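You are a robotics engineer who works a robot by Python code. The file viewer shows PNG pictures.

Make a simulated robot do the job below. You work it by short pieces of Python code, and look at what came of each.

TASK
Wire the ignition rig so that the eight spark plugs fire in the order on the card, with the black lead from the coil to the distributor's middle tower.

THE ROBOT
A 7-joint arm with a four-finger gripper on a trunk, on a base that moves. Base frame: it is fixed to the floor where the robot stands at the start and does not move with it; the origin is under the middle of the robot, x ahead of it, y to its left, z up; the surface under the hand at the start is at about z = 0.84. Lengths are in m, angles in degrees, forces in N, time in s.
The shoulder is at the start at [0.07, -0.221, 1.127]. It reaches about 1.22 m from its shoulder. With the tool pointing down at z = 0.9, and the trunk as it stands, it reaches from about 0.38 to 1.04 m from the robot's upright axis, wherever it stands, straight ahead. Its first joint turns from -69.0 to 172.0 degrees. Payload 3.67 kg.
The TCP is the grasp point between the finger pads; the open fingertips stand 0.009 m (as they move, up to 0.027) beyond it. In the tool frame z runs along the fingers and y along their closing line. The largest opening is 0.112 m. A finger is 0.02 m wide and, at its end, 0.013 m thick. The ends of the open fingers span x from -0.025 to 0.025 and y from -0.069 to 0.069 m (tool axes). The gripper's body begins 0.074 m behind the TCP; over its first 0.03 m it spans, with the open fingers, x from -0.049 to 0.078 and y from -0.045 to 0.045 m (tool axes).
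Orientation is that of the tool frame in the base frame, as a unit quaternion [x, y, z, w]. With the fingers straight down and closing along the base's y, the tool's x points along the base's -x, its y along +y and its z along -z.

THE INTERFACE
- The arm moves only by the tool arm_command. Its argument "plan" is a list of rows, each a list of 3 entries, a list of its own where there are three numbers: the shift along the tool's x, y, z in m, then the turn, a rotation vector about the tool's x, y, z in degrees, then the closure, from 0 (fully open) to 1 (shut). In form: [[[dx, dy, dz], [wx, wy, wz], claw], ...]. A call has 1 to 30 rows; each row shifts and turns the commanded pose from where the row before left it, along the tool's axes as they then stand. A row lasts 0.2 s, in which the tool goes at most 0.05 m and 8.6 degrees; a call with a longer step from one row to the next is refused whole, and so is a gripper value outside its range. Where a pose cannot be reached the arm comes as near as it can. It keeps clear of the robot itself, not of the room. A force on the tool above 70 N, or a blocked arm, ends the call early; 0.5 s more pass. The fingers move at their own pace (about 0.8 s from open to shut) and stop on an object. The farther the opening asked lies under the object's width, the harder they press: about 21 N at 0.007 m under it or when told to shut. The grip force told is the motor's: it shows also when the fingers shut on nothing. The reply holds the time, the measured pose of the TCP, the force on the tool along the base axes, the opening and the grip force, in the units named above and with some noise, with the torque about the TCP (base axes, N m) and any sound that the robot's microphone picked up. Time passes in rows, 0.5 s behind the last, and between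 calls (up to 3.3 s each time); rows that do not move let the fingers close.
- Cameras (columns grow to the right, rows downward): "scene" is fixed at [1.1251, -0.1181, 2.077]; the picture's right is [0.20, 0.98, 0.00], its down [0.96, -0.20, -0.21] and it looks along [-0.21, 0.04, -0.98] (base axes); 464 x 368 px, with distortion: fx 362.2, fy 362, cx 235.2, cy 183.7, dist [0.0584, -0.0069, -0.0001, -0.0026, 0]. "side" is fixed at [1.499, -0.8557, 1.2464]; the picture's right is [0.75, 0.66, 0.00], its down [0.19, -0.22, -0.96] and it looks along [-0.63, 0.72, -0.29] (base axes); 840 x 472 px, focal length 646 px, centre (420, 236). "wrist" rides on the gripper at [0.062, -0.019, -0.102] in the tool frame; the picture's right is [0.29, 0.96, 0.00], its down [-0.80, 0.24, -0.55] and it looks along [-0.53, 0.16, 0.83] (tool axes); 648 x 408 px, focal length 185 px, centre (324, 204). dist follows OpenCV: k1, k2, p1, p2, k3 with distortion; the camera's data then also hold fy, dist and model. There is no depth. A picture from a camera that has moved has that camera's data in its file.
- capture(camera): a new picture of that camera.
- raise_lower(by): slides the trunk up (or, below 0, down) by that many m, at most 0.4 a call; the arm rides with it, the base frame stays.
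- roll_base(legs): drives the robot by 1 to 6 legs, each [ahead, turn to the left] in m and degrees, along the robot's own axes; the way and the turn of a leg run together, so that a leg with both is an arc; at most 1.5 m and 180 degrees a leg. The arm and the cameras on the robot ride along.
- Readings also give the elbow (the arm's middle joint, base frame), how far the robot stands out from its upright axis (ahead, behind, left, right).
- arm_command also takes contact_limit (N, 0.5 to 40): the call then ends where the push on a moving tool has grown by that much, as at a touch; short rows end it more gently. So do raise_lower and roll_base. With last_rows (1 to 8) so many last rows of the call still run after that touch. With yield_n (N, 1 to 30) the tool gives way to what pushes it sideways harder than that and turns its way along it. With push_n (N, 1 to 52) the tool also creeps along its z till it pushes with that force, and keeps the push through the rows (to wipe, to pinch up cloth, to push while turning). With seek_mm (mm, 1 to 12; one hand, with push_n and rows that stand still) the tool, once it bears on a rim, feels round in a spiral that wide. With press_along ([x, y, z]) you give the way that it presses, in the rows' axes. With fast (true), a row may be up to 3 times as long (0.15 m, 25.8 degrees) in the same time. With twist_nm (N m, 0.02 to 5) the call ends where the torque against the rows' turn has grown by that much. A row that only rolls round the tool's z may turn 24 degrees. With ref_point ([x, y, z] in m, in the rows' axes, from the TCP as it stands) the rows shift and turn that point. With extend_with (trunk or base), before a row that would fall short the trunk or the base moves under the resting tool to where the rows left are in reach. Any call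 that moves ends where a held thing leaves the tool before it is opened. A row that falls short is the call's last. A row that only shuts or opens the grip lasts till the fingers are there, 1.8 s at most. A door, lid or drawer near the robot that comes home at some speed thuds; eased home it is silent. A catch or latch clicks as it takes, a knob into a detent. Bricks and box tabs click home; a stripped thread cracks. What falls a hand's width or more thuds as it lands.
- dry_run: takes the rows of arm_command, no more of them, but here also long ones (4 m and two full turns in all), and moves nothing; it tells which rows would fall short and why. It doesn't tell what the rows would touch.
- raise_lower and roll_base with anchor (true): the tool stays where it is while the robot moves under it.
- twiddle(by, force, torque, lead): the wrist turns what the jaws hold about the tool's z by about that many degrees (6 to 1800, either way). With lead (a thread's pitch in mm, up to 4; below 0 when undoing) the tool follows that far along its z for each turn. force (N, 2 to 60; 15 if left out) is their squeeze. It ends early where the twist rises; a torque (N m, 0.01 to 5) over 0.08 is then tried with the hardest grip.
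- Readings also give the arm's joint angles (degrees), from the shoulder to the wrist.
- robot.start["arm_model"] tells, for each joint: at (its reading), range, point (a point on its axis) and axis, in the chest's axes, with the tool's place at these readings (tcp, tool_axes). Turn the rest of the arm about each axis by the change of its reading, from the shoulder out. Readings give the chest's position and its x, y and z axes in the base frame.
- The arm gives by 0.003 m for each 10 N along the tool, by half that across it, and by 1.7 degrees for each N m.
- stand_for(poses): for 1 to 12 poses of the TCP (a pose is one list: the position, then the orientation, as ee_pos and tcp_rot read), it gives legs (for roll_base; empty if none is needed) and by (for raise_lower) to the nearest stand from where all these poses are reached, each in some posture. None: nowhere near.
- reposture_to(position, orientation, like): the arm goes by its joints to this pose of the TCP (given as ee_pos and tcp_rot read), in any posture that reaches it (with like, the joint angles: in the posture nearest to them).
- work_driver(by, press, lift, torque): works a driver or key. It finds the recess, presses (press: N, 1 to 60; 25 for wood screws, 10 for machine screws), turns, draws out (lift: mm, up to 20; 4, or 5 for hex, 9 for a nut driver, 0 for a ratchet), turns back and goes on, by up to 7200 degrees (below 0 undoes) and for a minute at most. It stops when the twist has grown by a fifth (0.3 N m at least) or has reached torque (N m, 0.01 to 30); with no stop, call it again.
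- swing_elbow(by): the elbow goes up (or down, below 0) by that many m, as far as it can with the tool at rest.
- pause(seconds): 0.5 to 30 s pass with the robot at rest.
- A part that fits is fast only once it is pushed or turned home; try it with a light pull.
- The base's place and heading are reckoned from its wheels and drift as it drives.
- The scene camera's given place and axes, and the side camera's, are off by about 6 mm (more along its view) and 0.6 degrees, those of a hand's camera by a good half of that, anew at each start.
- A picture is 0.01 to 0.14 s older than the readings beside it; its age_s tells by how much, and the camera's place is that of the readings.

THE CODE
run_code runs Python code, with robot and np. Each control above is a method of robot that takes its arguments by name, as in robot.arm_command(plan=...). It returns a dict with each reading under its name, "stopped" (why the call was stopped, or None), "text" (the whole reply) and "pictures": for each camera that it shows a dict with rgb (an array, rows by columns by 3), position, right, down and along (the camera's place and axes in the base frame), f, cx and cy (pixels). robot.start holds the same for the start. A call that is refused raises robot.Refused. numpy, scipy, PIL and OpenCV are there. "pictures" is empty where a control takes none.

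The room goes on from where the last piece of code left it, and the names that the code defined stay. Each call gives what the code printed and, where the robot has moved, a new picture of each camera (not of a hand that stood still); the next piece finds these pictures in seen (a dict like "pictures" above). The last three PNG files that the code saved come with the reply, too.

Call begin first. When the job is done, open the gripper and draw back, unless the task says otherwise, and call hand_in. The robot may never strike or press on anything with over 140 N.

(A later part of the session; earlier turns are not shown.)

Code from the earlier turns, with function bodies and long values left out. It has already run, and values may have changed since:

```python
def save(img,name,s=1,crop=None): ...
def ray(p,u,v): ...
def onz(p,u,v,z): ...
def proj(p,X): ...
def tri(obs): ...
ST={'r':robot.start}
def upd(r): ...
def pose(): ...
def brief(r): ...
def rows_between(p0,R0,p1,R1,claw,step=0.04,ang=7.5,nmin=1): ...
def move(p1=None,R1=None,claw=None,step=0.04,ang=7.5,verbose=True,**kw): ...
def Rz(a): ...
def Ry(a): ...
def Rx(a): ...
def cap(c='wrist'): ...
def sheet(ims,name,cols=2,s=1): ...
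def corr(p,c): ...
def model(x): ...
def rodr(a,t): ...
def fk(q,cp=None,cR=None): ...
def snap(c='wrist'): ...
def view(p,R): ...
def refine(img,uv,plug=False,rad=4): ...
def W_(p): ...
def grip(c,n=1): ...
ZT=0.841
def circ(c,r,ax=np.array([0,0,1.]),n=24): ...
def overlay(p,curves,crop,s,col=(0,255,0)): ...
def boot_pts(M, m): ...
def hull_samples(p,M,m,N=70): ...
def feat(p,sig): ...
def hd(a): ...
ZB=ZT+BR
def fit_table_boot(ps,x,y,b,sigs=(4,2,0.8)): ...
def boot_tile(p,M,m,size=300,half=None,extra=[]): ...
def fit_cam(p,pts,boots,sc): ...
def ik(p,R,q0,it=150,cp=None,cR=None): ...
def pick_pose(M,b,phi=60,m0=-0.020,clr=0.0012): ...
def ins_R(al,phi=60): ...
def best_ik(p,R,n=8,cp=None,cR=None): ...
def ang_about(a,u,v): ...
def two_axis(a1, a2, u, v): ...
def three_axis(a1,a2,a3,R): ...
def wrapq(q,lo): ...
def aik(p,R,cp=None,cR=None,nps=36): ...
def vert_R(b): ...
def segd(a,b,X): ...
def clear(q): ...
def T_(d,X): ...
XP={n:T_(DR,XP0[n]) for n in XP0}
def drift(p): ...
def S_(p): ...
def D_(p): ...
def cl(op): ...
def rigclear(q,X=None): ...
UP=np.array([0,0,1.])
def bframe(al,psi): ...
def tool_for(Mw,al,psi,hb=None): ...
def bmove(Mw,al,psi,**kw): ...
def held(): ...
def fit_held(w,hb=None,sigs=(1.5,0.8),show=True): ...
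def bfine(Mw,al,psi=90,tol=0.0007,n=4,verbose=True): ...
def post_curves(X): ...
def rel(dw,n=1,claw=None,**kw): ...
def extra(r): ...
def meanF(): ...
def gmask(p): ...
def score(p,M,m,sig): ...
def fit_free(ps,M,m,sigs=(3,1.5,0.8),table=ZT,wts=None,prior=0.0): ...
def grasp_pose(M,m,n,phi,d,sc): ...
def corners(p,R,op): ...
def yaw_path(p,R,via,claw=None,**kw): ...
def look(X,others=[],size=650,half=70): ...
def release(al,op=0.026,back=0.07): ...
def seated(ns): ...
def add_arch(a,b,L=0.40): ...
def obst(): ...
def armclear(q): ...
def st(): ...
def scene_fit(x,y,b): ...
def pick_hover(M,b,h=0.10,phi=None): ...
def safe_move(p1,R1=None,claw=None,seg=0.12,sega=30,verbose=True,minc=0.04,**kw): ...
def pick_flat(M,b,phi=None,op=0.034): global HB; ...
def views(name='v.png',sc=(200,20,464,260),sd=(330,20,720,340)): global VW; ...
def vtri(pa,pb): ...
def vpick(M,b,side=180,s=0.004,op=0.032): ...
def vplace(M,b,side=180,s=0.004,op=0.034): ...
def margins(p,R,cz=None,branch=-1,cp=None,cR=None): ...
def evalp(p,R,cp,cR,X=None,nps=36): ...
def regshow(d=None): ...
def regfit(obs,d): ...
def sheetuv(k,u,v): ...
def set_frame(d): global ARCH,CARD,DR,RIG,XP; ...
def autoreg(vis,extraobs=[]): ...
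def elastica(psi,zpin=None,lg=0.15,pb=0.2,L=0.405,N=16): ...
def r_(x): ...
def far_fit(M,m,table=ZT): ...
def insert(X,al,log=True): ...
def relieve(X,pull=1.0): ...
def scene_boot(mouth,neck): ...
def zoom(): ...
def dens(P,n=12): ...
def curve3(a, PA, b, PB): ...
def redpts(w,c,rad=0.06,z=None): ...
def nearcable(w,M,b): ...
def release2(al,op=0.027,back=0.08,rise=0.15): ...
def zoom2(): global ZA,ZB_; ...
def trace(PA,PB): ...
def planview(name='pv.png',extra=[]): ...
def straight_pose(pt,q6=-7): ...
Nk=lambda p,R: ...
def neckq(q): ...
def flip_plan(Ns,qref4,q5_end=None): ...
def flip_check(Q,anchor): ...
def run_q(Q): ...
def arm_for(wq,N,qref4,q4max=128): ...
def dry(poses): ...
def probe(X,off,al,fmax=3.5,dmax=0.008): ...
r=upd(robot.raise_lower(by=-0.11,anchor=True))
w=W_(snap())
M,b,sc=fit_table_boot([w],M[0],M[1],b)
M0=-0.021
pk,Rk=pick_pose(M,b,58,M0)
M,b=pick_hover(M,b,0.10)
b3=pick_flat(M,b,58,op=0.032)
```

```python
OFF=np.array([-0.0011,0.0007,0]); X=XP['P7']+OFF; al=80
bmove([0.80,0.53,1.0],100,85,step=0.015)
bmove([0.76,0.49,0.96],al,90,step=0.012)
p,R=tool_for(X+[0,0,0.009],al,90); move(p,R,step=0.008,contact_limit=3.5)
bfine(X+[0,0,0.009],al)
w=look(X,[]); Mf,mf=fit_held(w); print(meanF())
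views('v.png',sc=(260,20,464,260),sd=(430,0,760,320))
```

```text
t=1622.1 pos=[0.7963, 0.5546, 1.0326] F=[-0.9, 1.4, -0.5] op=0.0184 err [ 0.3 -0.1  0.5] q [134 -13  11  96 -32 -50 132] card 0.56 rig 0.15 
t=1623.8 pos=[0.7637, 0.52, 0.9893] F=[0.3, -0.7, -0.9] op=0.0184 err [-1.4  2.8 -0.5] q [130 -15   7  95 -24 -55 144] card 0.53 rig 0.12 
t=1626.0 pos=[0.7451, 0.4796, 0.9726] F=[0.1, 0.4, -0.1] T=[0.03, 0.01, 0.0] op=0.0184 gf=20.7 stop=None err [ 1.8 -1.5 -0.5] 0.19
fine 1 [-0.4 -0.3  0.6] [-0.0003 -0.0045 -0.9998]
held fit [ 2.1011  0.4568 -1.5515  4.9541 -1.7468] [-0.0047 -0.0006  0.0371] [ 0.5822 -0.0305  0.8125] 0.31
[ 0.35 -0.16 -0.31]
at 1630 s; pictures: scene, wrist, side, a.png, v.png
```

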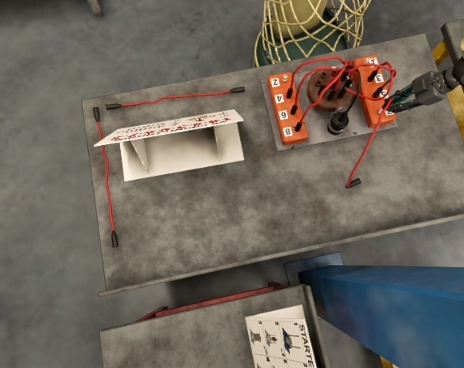

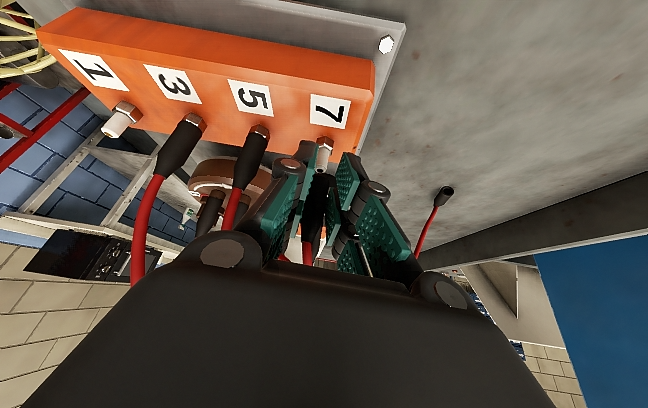

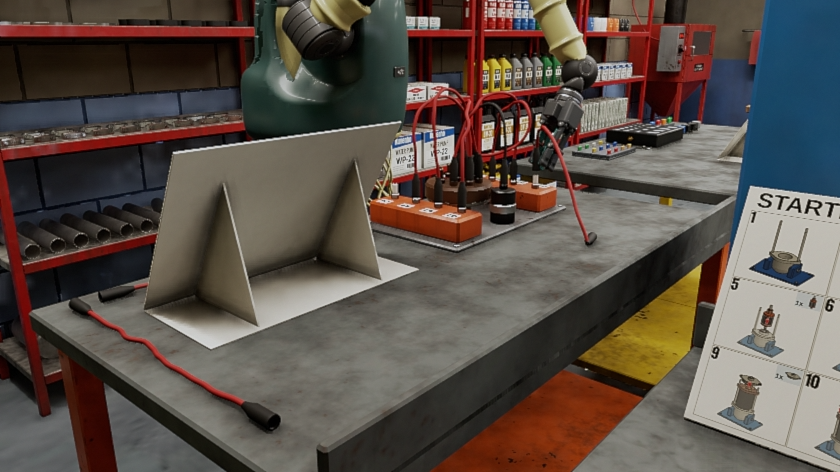

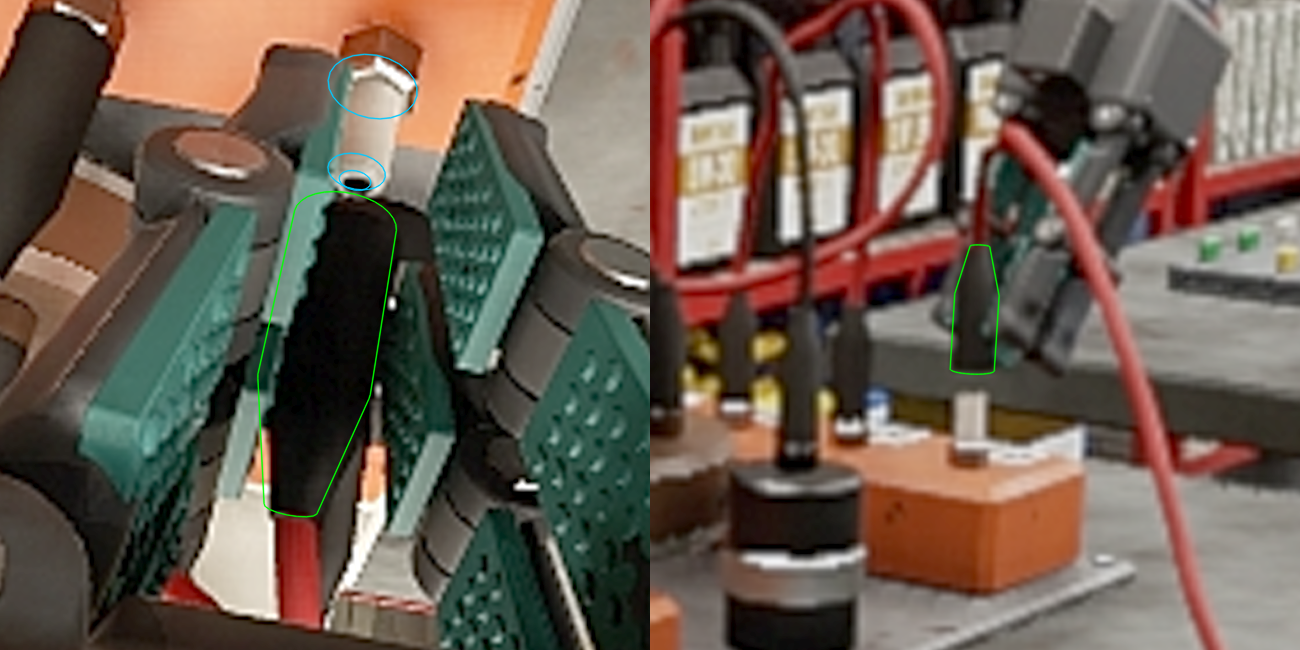

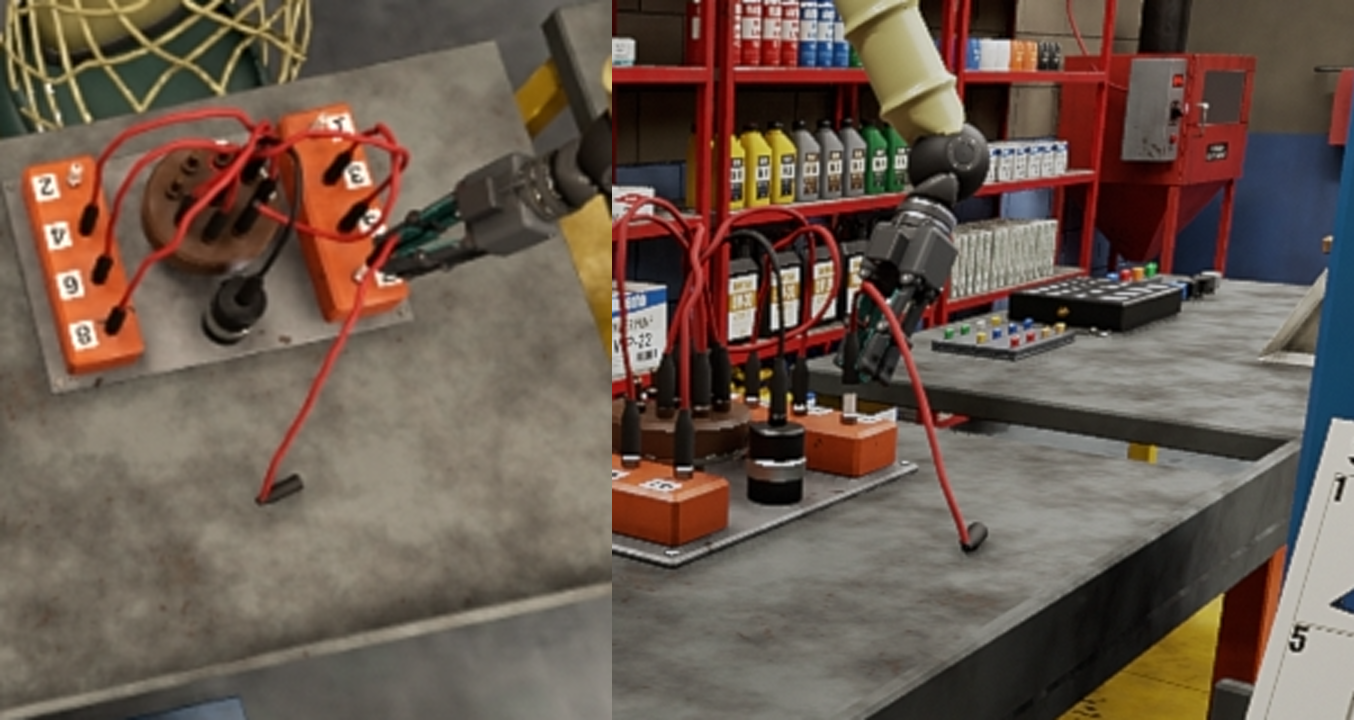

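```python
ok,Xo=probe(X,(0.3,0),al)
if ok:
    ok=insert(Xo,al)
    if ok: relieve(Xo)
w=look(X,[])
```

```text
probe (0.3, 0) [-0.6 -0.4 -4. ] [-0.2  1.1  4.8]
at 1644 s; pictures: scene, wrist, side, a.png
```

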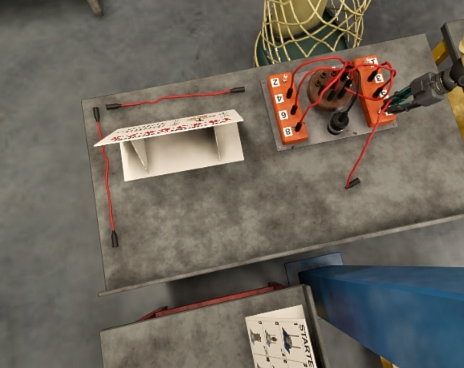

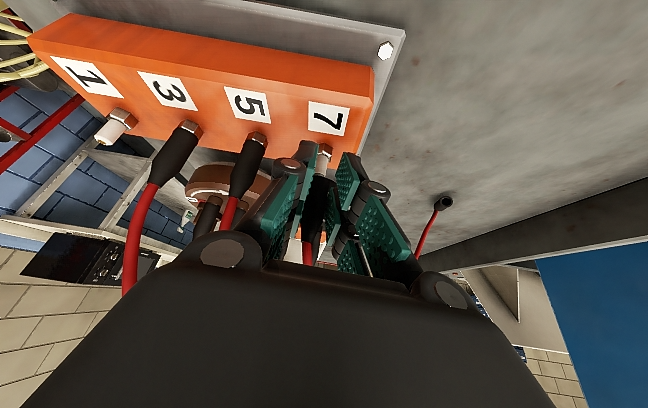

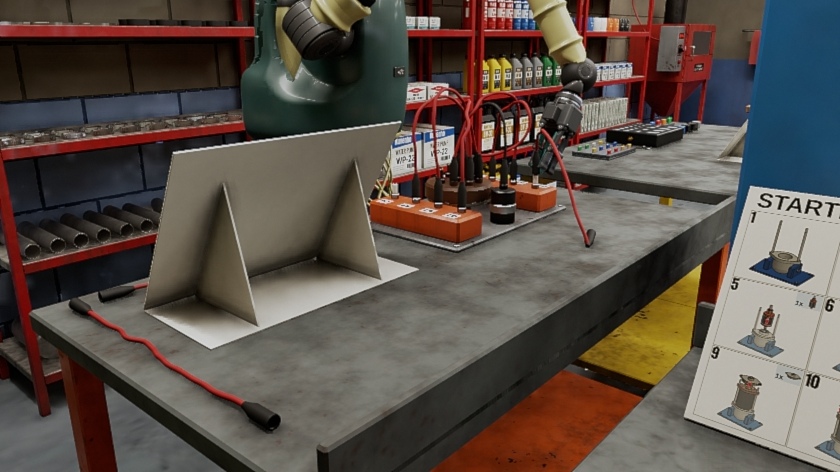

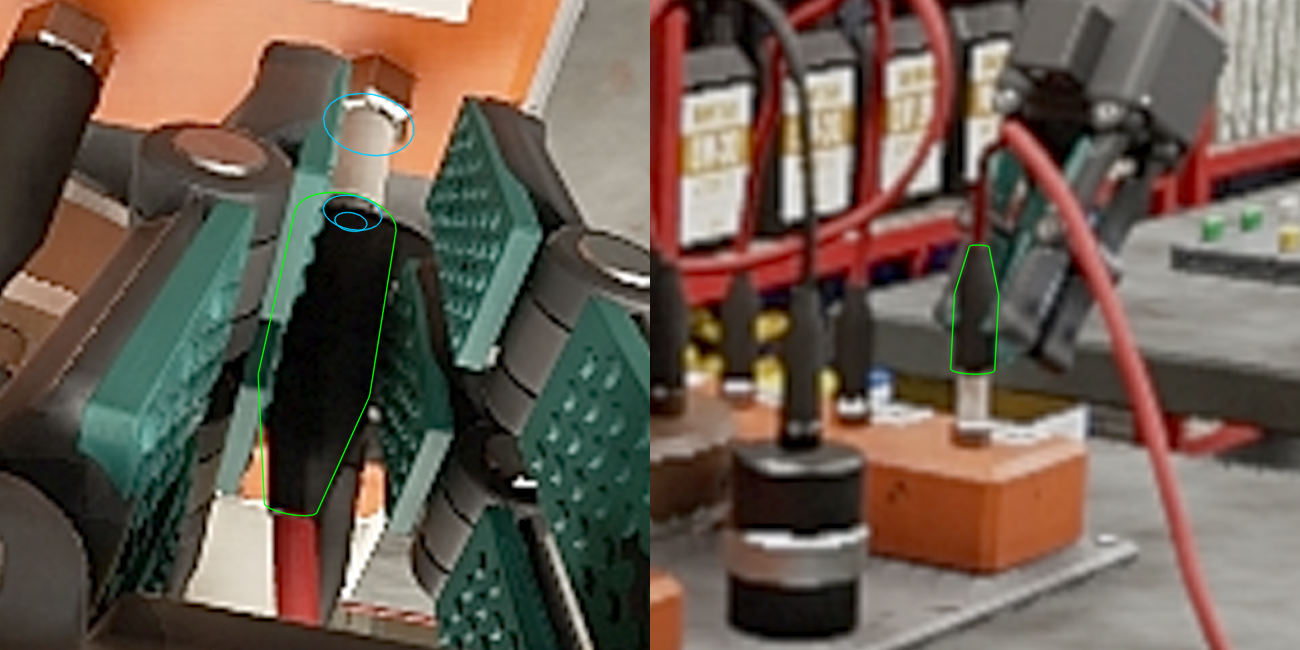

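```python
Xo=X+[0,0.001,0]
ok=insert(Xo,al)
if ok: relieve(Xo)
w=look(X,[])
```

```text
[ 0.4 -0.  -2. ] [ 0.1  0.  -0.4] 0.0184
[-0.1 -1.5 -4.9] [-0.7  0.4  1.8] 0.0184
[-1.  -0.8 -8. ] [-1.1  2.4  0.2] 0.0184
[-0.8 -0.8 -9.5] [-1.3  1.9  2.5] 0.0184
[ -0.5   0.3 -12.6] [-1.   1.   3.2] 0.0184
[ -0.   -0.5 -17.1] [-1.   1.1  2.9] 0.0184
[  0.   -0.5 -17.4] [ 1.6 -1.9  5.8] 0.0184
[ -0.3   0.2 -16.7] [-0.2  0.   8.4] 0.0184
[ -1.2  -1.  -18.2] [-0.4 -0.1 10.1] 0.0184
[ -0.5  -0.6 -19.4] [-2.5  2.9 12.5] 0.0184
[ -0.9  -0.4 -21. ] [-0.7  0.8  9.9] 0.0184 heard: snap
[ -0.8  -0.5 -23.8] [-1.   0.3 12.4] 0.0184
[ -0.7  -0.3 -24.2] [-1.4  0.1 17.4] 0.0184
snapped True ['heard: snap']
pull [-0.5  2.4 -2.9] depth 24.2 []
at 1664 s; pictures: scene, wrist, side, a.png
```

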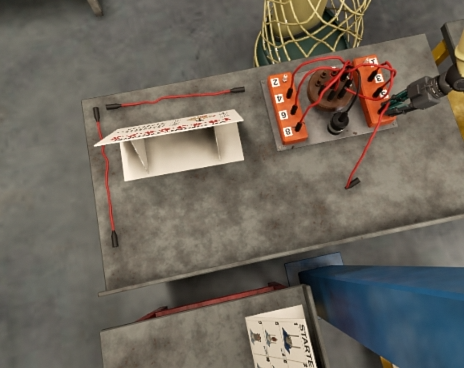

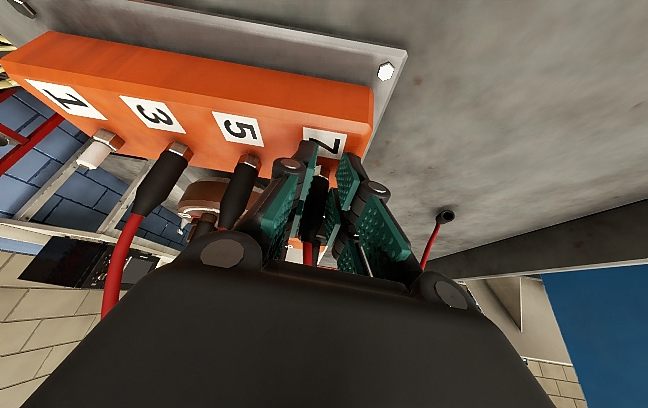

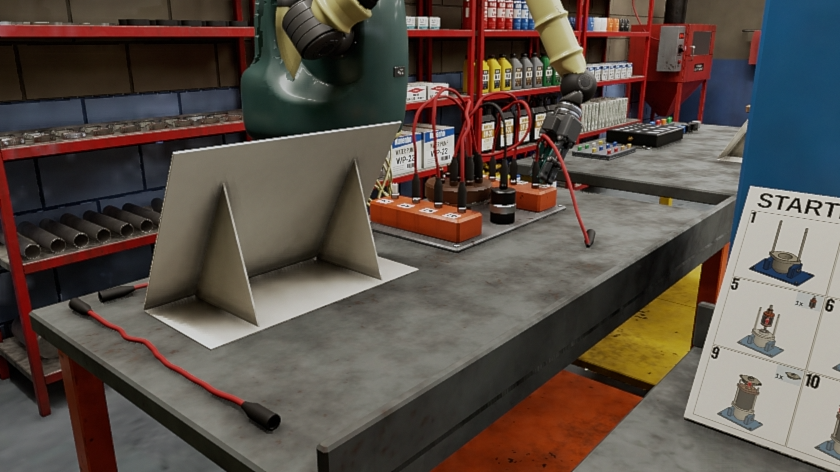

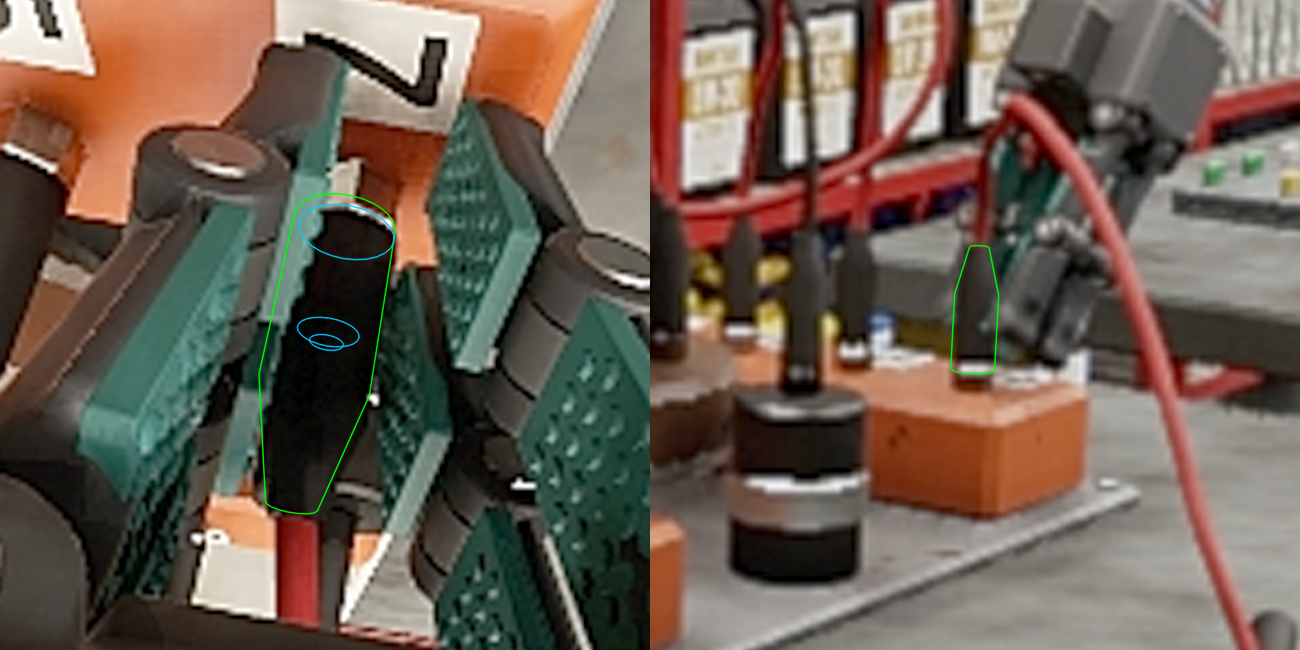

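```python
release2(al,back=0.08)
seated(['P7'])
p,R=pose()
safe_move(p+[0.04,0.01,0.10],vert_R(100),claw=cl(0.030))
safe_move([0.95,0.50,1.10],vert_R(170))
safe_move([0.97,0.36,1.06],vert_R(-120))
safe_move([0.96,0.33,1.02],vert_R(-75))
M,b=scene_boot((360,181),(347,187))
w=W_(snap()); M,b,sc=fit_table_boot([w],M[0],M[1],b); print(M,b,sc,'neck dist',np.linalg.norm((M-hd(b)*0.05-XP['P7'])[:2])); sheet([boot_tile(w,M,hd(b),600,half=70)],'a.png',1)
```

```text
t=1665.4 pos=[0.7441, 0.4808, 0.9397] F=[0.5, -0.2, -0.4] T=[0.01, -0.03, -0.03] op=0.0269 gf=0.1 stop=None
t=1670.4 pos=[0.7594, 0.5764, 0.9562] F=[-0.1, -0.7, 0.1] T=[-0.01, 0.0, -0.01] op=0.0269 gf=0.1 stop=None err [-0.4 -1.8 -1.1] 0.0
t=1673.5 pos=[0.8006, 0.5841, 1.058] F=[0.7, -0.4, 0.3] op=0.0296 err [ 1.3 -2.1  1.9] q [134   6  23  97 -29 -44 125] card 0.53 rig 0.16 
t=1677.4 pos=[0.9518, 0.4998, 1.1011] F=[-0.7, -0.7, -0.1] op=0.0296 err [ 1.8 -0.2  1.1] q [122  20  36  75 -46 -64  50] card 0.42 rig 0.23 
t=1681.5 pos=[0.9704, 0.361, 1.0583] F=[-0.7, 0.5, 0.2] op=0.0296 err [ 0.4  1.  -1.7] q [117  35  44  76 -60 -69 -23] card 0.29 rig 0.21 
t=1684.6 pos=[0.9617, 0.3286, 1.0196] F=[-0.5, -0.1, 0.1] op=0.0296 err [ 1.7 -1.4 -0.4] q [113  40  48  78 -66 -68 -67] card 0.24 rig 0.17 
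scene [0.9412 0.3364 0.8505] 113.4 0.53
[0.941  0.3342 0.8505] 111.7067380037316 0.6292578866577846 neck dist 0.2753773811717263
at 1686 s; pictures: scene, wrist, side, s.png, a.png
```

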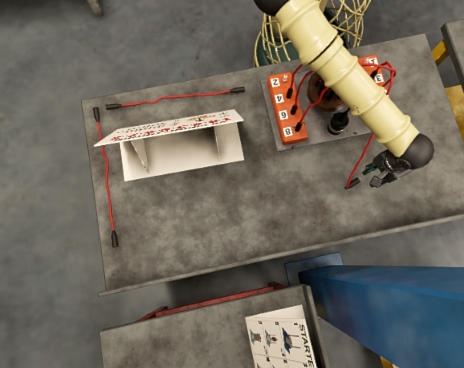

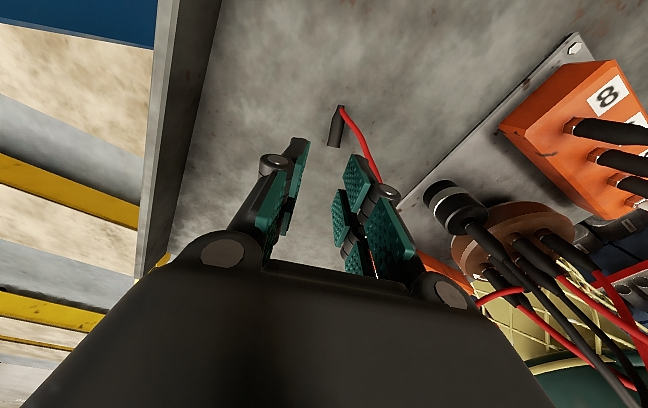

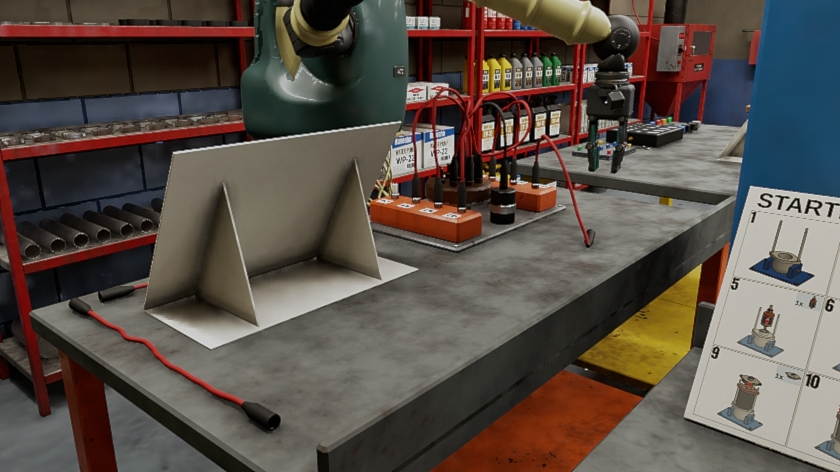

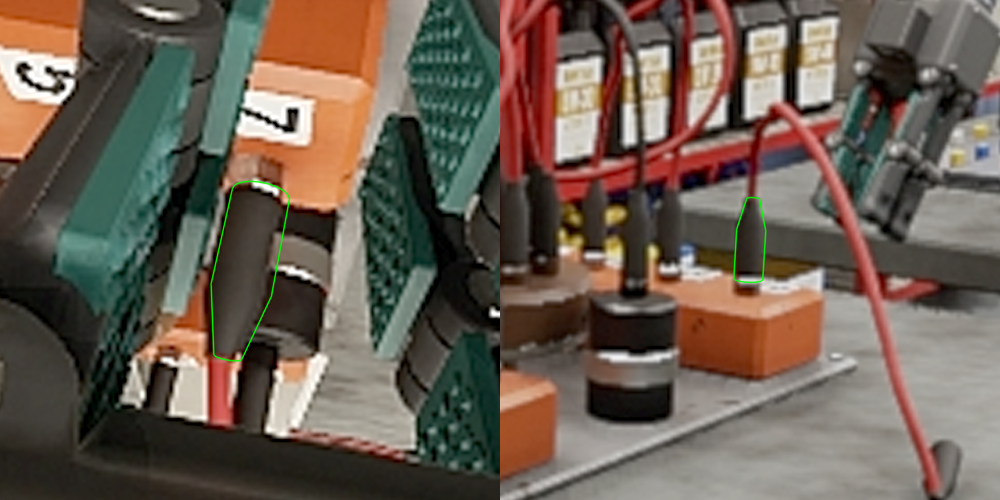

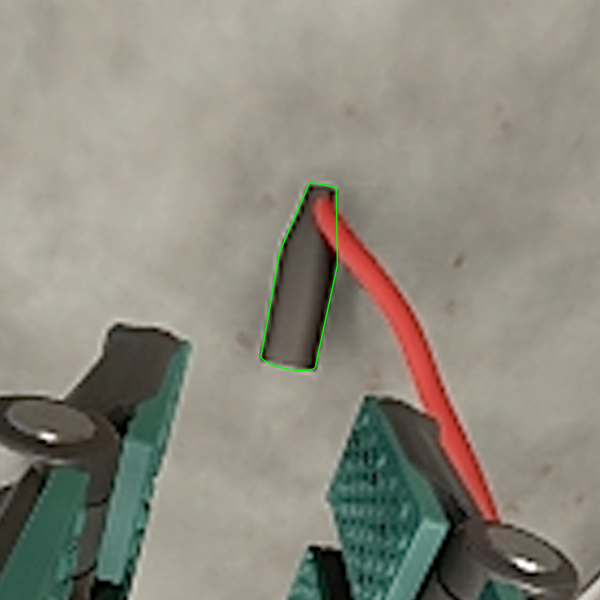

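```python
a=S_(snap('scene')); h=D_(snap('side'))
def redline(pic,pts,rad=3):
    im=pic['rgb'].astype(float); out=[]
    for x,y in pts:
        x0,y0=int(round(x)),int(round(y)); sub=im[y0:y0+1,x0-rad:x0+rad+1]; wt=np.clip(sub[...,0]-(sub[...,1]+sub[...,2])/2-25,0,None)
        out.append(((wt*np.arange(x0-rad,x0+rad+1)).sum()/max(wt.sum(),1e-6),y0))
    return np.array(out)
PA=redline(a,[(348,184),(351,176),(355,168),(359,161),(362,153),(366,146)],4); PB=redline(h,[(586,242),(582,228),(578,214),(574,200),(570,187),(567,176),(563,165)],5)
print(PA,PB); C7=curve3(a,PA,h,PB); print(C7[::2])
```

```text
[[347.7426 184.    ]
 [350.4763 176.    ]
 [354.8929 168.    ]
 [359.0711 161.    ]
 [363.4504 153.    ]
 [366.7395 146.    ]] [[586.9935 242.    ]
 [582.9174 228.    ]
 [577.543  214.    ]
 [573.7061 200.    ]
 [571.0318 187.    ]
 [566.8125 176.    ]
 [562.6974 165.    ]]
[[0.9492 0.2967 0.8535 0.0014]
 [0.94   0.2944 0.8817 0.0001]
 [0.9302 0.2968 0.8977 0.    ]
 [0.9207 0.3035 0.9093 0.    ]
 [0.912  0.3081 0.9253 0.0002]
 [0.9046 0.3136 0.937  0.0001]
 [0.8978 0.3172 0.9523 0.    ]
 [0.8886 0.3242 0.9613 0.0001]
 [0.8795 0.331  0.9705 0.0001]
 [0.8719 0.3351 0.9804 0.0001]
 [0.8643 0.339  0.9905 0.0001]]
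at 1687 s; pictures: scene, wrist, side
```

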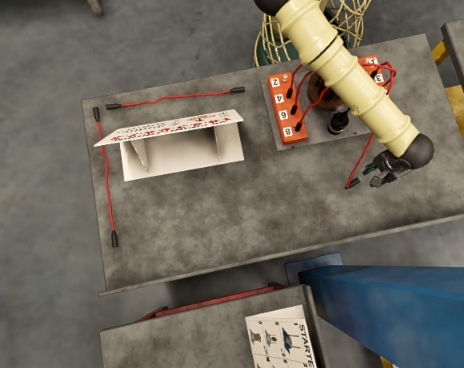

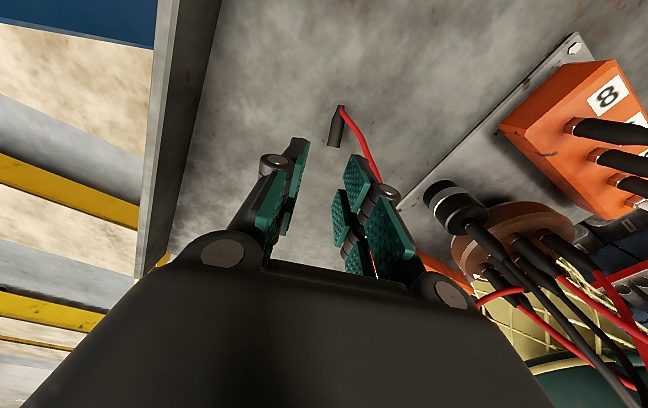

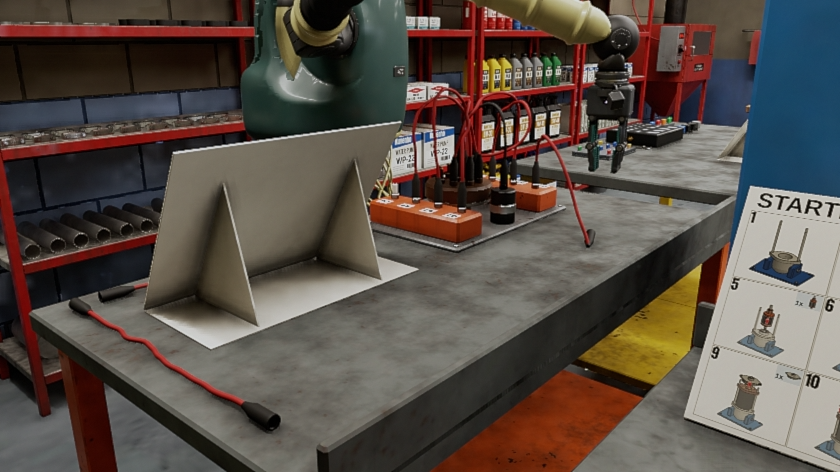

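```python
Rg=ins_R(-32,70); G=np.array([0.918,0.305,0.913]); pg=G-Rg.apply([0,0,0.012])
safe_move(pg-Rg.apply([0,0,0.08]),Rg,claw=cl(0.030))
move(pg,Rg,step=0.008,contact_limit=3)
grip(cl(0.003),2)
move(pg+[0.01,-0.01,0.07],Rg,step=0.008,contact_limit=3); upd(robot.pause(seconds=2))
views('v.png',sc=(290,90,464,260),sd=(480,60,760,320))
```

```text
t=1689.6 pos=[0.9454, 0.2882, 0.998] F=[0.5, -0.3, -0.4] op=0.0296 err [ 0.7 -0.1 -1.5] q [ 104   43   57   67  -54  -83 -122] card 0.17 rig 0.15 
t=1693.8 pos=[0.9203, 0.3038, 0.9231] F=[0.1, 0.2, 0.3] T=[-0.03, 0.0, -0.01] op=0.0296 gf=0.0 stop=None err [-1.2  1.  -1.2] 0.24
t=1695.0 pos=[0.9207, 0.3037, 0.9236] F=[-0.5, 0.4, -0.8] T=[0.02, -0.01, 0.03] op=0.0064 gf=18.9 stop=None
t=1698.4 pos=[0.9314, 0.2908, 0.9956] F=[0.4, 0.6, -0.3] T=[-0.01, -0.01, 0.02] op=0.0064 gf=18.6 stop=None err [-0.1 -2.   1.3] 0.31
at 1702 s; pictures: scene, wrist, side, v.png
```

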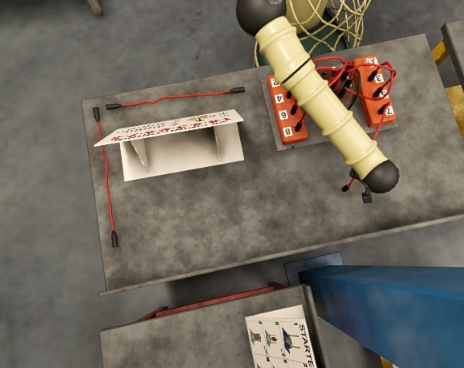

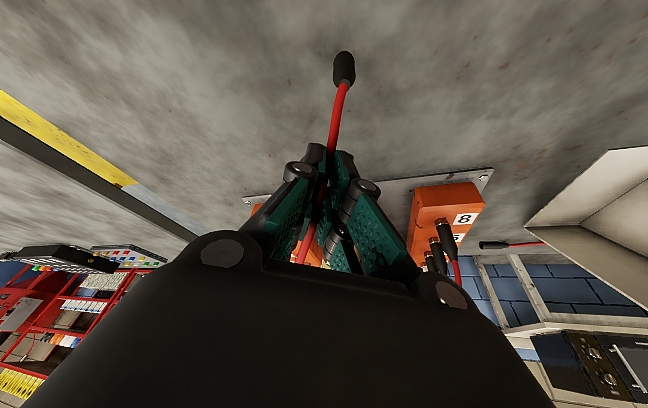

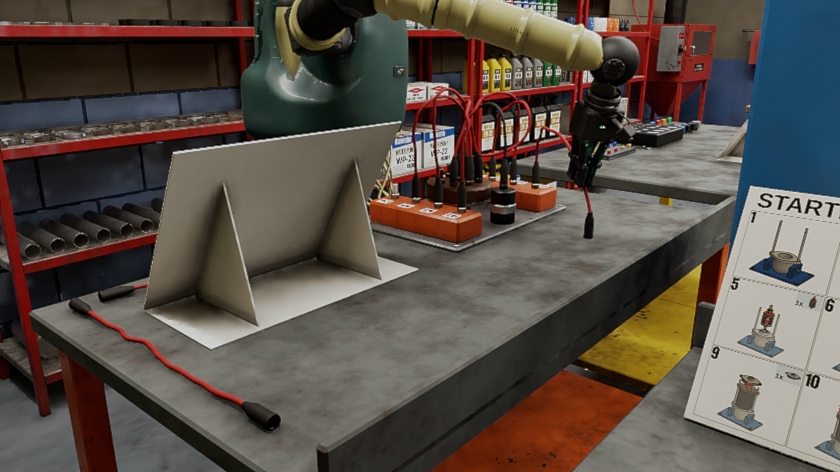

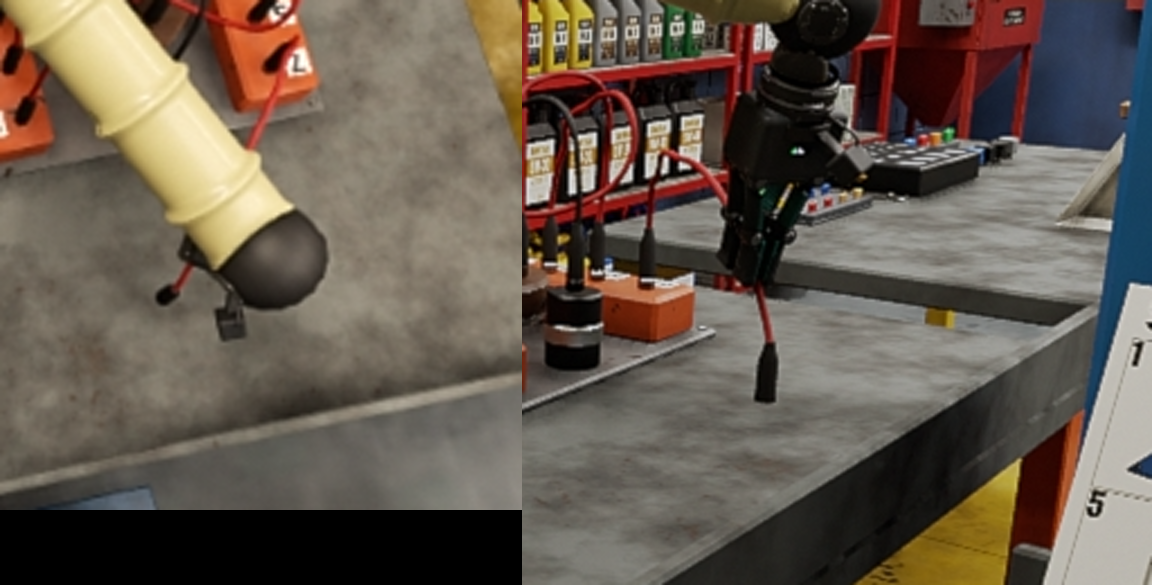

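```python
Mh,e=vtri((163,298),(765,402)); print(Mh,e)
p,R=pose(); off=p-(Mh+[0,0,0.050])   # TCP relative to neck
bt=-82; N=XP['P7']+hd(-35)*0.303; Mt=N+hd(bt)*0.05; Mt[2]=ZT
move(Mt+[0,0,0.060]+off,R,step=0.01,contact_limit=3); upd(robot.pause(seconds=2))
move(Mt+[0,0,0.049]+off,R,step=0.004,contact_limit=3)
for th in [15,30,45,60,75,86]:
    t_=np.radians(th); r=move(Mt-hd(bt)*0.052*np.sin(t_)+UP*(0.049*np.cos(t_)+0.007*np.sin(t_))+off,R,step=0.006,contact_limit=3,verbose=False)
    if r['stopped']: print(th,r['stopped']); break
w=snap(); print(meanF())
views('v.png',sc=(290,90,464,260),sd=(480,60,760,320))
```

```text
[0.9643 0.275  0.8651] [0.0008, 0.0008]
t=1708.0 pos=[0.9627, 0.2457, 0.9791] F=[-1.3, 0.2, 0.1] T=[-0.02, -0.02, -0.06] op=0.0064 gf=18.9 stop=None err [ 1.1  0.  -2.1] 0.0
t=1711.3 pos=[0.9599, 0.2456, 0.9712] F=[-0.5, 1.4, -0.8] T=[-0.02, 0.01, -0.05] op=0.0064 gf=18.6 stop=None err [-1.7 -0.1  1. ] 0.11
[-0.32  0.23 -0.5 ]
at 1720 s; pictures: scene, wrist, side, v.png
```

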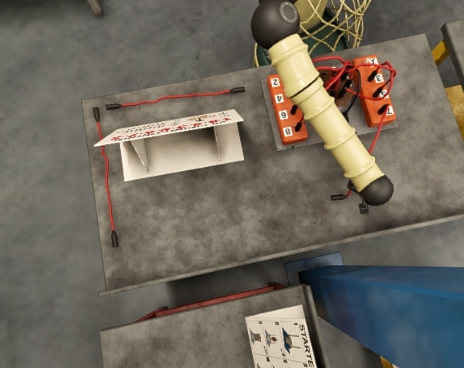

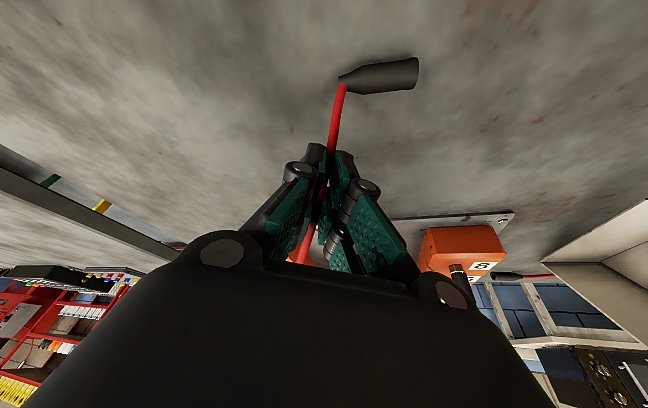

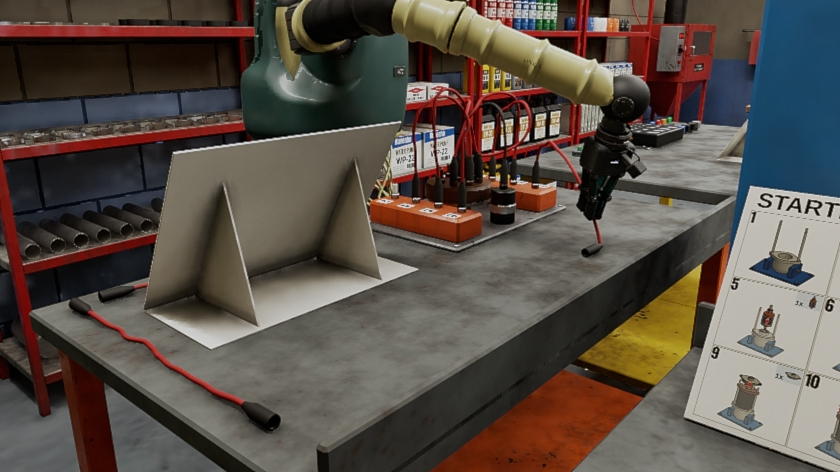

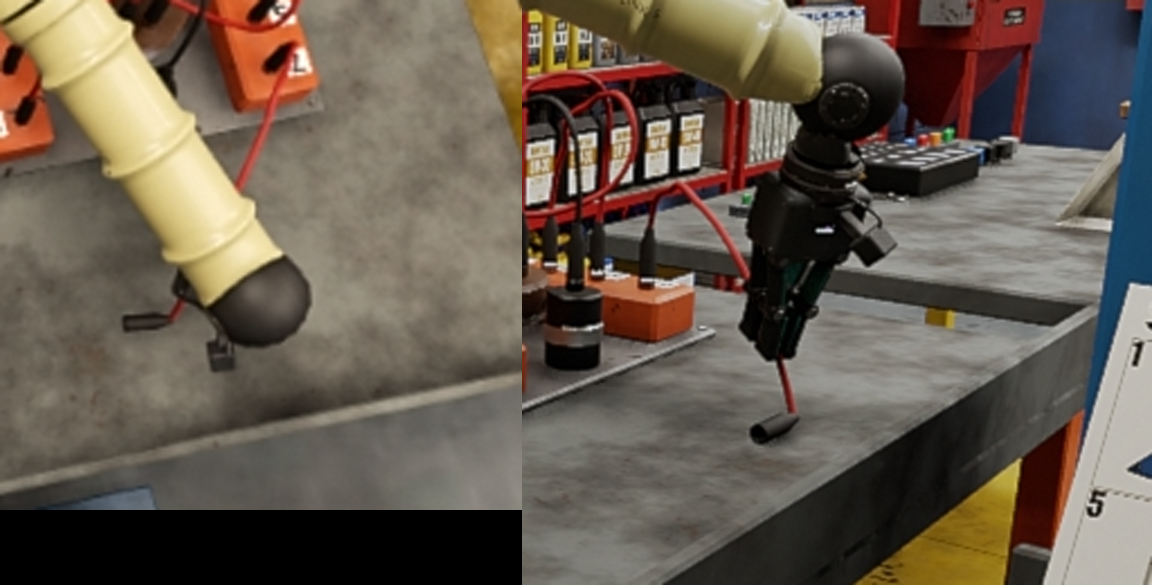

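```python
print(armclear(ST['r']['joint angles']))
grip(cl(0.028),2); upd(robot.pause(seconds=1))
p,R=pose(); move(p-R.apply([0,0,0.07]),R,step=0.01,contact_limit=3)
upd(robot.swing_elbow(by=0.15))
safe_move([0.99,0.25,1.0],vert_R(-85))
w=W_(snap()); M,b,sc=fit_table_boot([w],0.978,0.222,-98); print(M,b,sc,'neck dist',np.linalg.norm((M-hd(b)*0.05-XP['P7'])[:2])); sheet([boot_tile(w,M,hd(b),600,half=70)],'a.png',1)
```

```text
0.11288175259702697
t=1720.3 pos=[0.9547, 0.2984, 0.9304] F=[0.0, -0.1, -0.4] T=[0.0, 0.0, 0.01] op=0.0286 gf=0.0 stop=None
t=1724.5 pos=[0.9753, 0.287, 0.9991] F=[0.4, -0.7, 0.1] T=[0.0, -0.04, 0.0] op=0.0286 gf=0.1 stop=None err [-0.1  1.4  3.1] 0.0
t=1729.4 pos=[0.9902, 0.2486, 1.0006] F=[0.9, 1.2, -0.9] op=0.0286 err [ 0.2 -1.4  0.6] q [ 122   10  -11   72    5  -49 -102] card 0.31 rig 0.22 
[0.979  0.2282 0.8505] -106.08860217034004 0.6997683682957115 neck dist 0.3092034800843607
at 1730 s; pictures: scene, wrist, side, a.png
```

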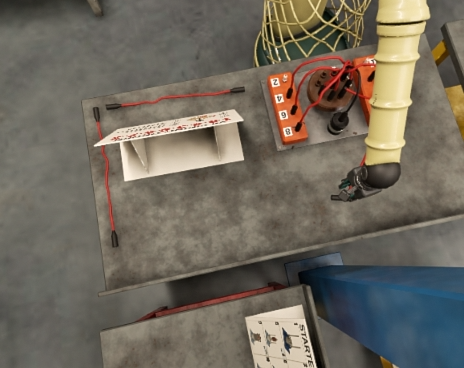

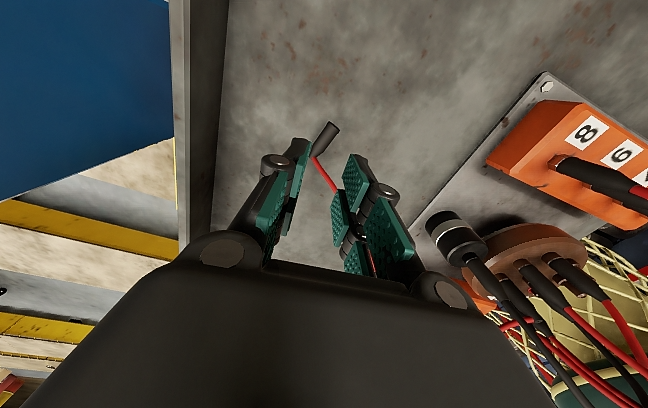

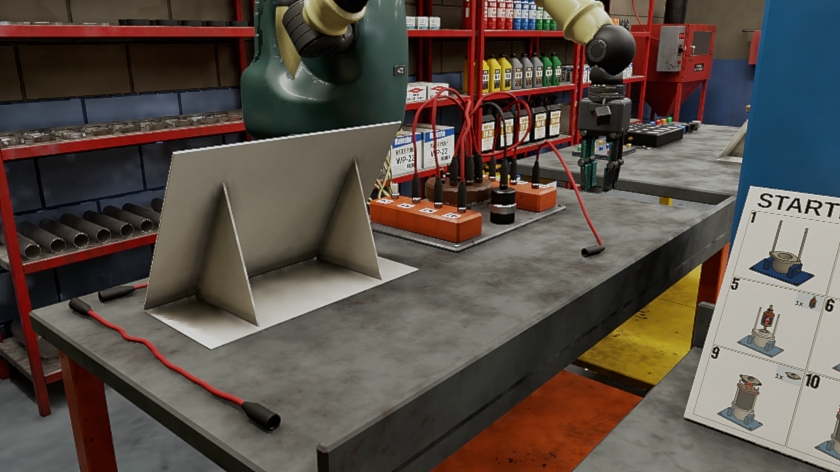

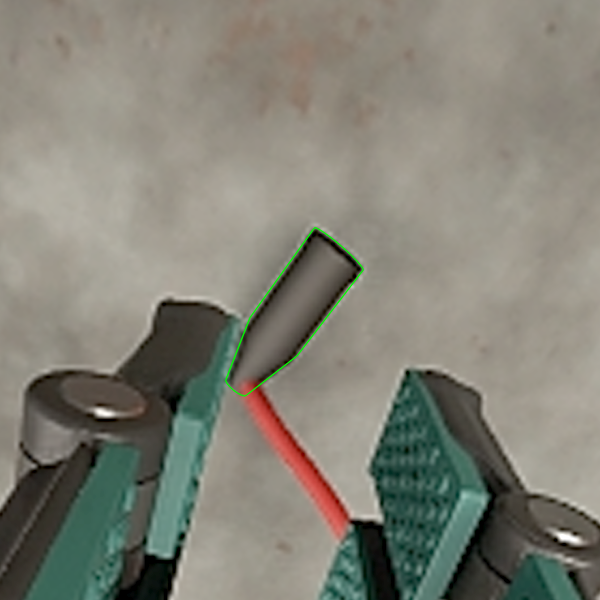

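```python
N=M-hd(b)*0.05
vpick(M,b,side=0)
bt=-84; M,b=vplace(N+hd(bt)*0.05,bt,side=0)
M0=-0.031
M,b=pick_hover(M,b,0.08,phi=39)
b3=pick_flat(M,b,phi=39,op=0.028)
```

```text
t=1731.0 pos=[0.9804, 0.233, 0.917] F=[-0.2, 0.3, 1.7] op=0.0324 err [ 0.3  1.  -2.3] q [116   9 -14  72  13 -45 -87] card 0.27 rig 0.17 
[0.9803 0.229  0.8505] -105.52069576981044 0.6463504505756668
t=1733.6 pos=[0.982, 0.2345, 0.8692] F=[-0.5, 0.2, 0.1] T=[-0.01, -0.01, 0.0] op=0.0324 gf=0.0 stop=None err [ 0.6  1.6 -0.1] 0.5
t=1734.6 pos=[0.9811, 0.2338, 0.8697] F=[0.6, 0.3, -0.1] T=[0.01, 0.01, -0.01] op=0.0184 gf=21.7 stop=None
t=1735.4 pos=[0.9822, 0.2326, 0.8949] F=[0.2, -0.3, 0.7] op=0.0184 err [ 1.1 -1.2  0.2] q [114  10 -14  71  12 -43 -86] card 0.26 rig 0.16 
t=1736.9 pos=[0.9979, 0.2304, 0.8878] F=[0.3, -0.1, 0.3] op=0.0184 err [ 0.3 -0.1 -0.2] q [ 112   13   -9   67    6  -45 -105] card 0.26 rig 0.16 
t=1738.8 pos=[0.997, 0.2311, 0.868] F=[-0.7, 0.9, 0.0] T=[0.06, 0.03, 0.0] op=0.0184 gf=20.7 stop=None err [-0.6  0.6  0. ] 0.47
t=1739.5 pos=[0.997, 0.2299, 0.8685] F=[-0.3, -0.1, 0.7] T=[0.04, 0.01, -0.01] op=0.0336 gf=0.2 stop=None
t=1742.0 pos=[0.9963, 0.2311, 0.9504] F=[0.9, -0.8, 0.4] op=0.0336 err [-1.3  0.6  0.4] q [ 117   12  -10   69    5  -48 -104] card 0.28 rig 0.19 
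[0.9959 0.2267 0.8505] -84.28135253621436 0.6851158588746773
t=1744.7 pos=[0.9928, 0.2556, 0.9608] F=[0.0, -0.3, -0.5] op=0.0336 err [-0.3  0.9  2.4] q [109 -14 -33  71  -5 -46 -81] card 0.36 rig 0.13 
hover fit [0.9971 0.2271 0.8505] -84.6 0.69
at pick: q [102. -14. -33.  67.  -5. -44. -78.] e 0.0 card 0.383 rig 0.081
t=1746.0 pos=[0.9946, 0.2567, 0.9033] F=[-0.9, 0.5, -0.4] op=0.0276 err [ 0.2  1.6 -1.1] q [104 -14 -33  69  -5 -45 -78] card 0.38 rig 0.1 
[0.9968 0.2267 0.8505] -84.3 0.63
t=1747.5 pos=[0.9955, 0.2545, 0.8867] F=[0.5, 0.2, 0.6] T=[0.0, 0.0, -0.06] op=0.0276 gf=0.0 stop=None err [ 1.4 -0.2  0. ] 0.28
t=1748.4 pos=[0.9928, 0.2549, 0.8787] F=[-0.5, 0.1, -0.9] T=[-0.01, 0.01, -0.01] op=0.0276 gf=0.1 stop=None err [-1.3  0.2  0. ] 0.45
corner 1.5
in tool [ 0.0047 -0.0005  0.0405] [0.7765 0.0058 0.63  ] 0.45
t=1749.7 pos=[0.9932, 0.2548, 0.8789] F=[0.3, -0.7, 1.2] T=[0.01, -0.02, 0.0] op=0.0181 gf=20.5 stop=None
{'M': array([0.0047, 0.0003, 0.0404]), 'm': array([0.7766, 0.    , 0.6301])}
t=1751.6 pos=[0.9938, 0.2547, 0.9391] F=[-0.6, -0.2, -0.5] op=0.0181 err [ 0.6 -0.2  0.2] q [108 -14 -32  71  -6 -45 -80] card 0.36 rig 0.12 
held fit [-0.1418 -0.37    0.1691 -0.0657  0.0954] [ 0.0045 -0.      0.0406] [0.7758 0.0017 0.6309] 0.48
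at 1752 s; pictures: scene, wrist, side, b.png, a.png
```

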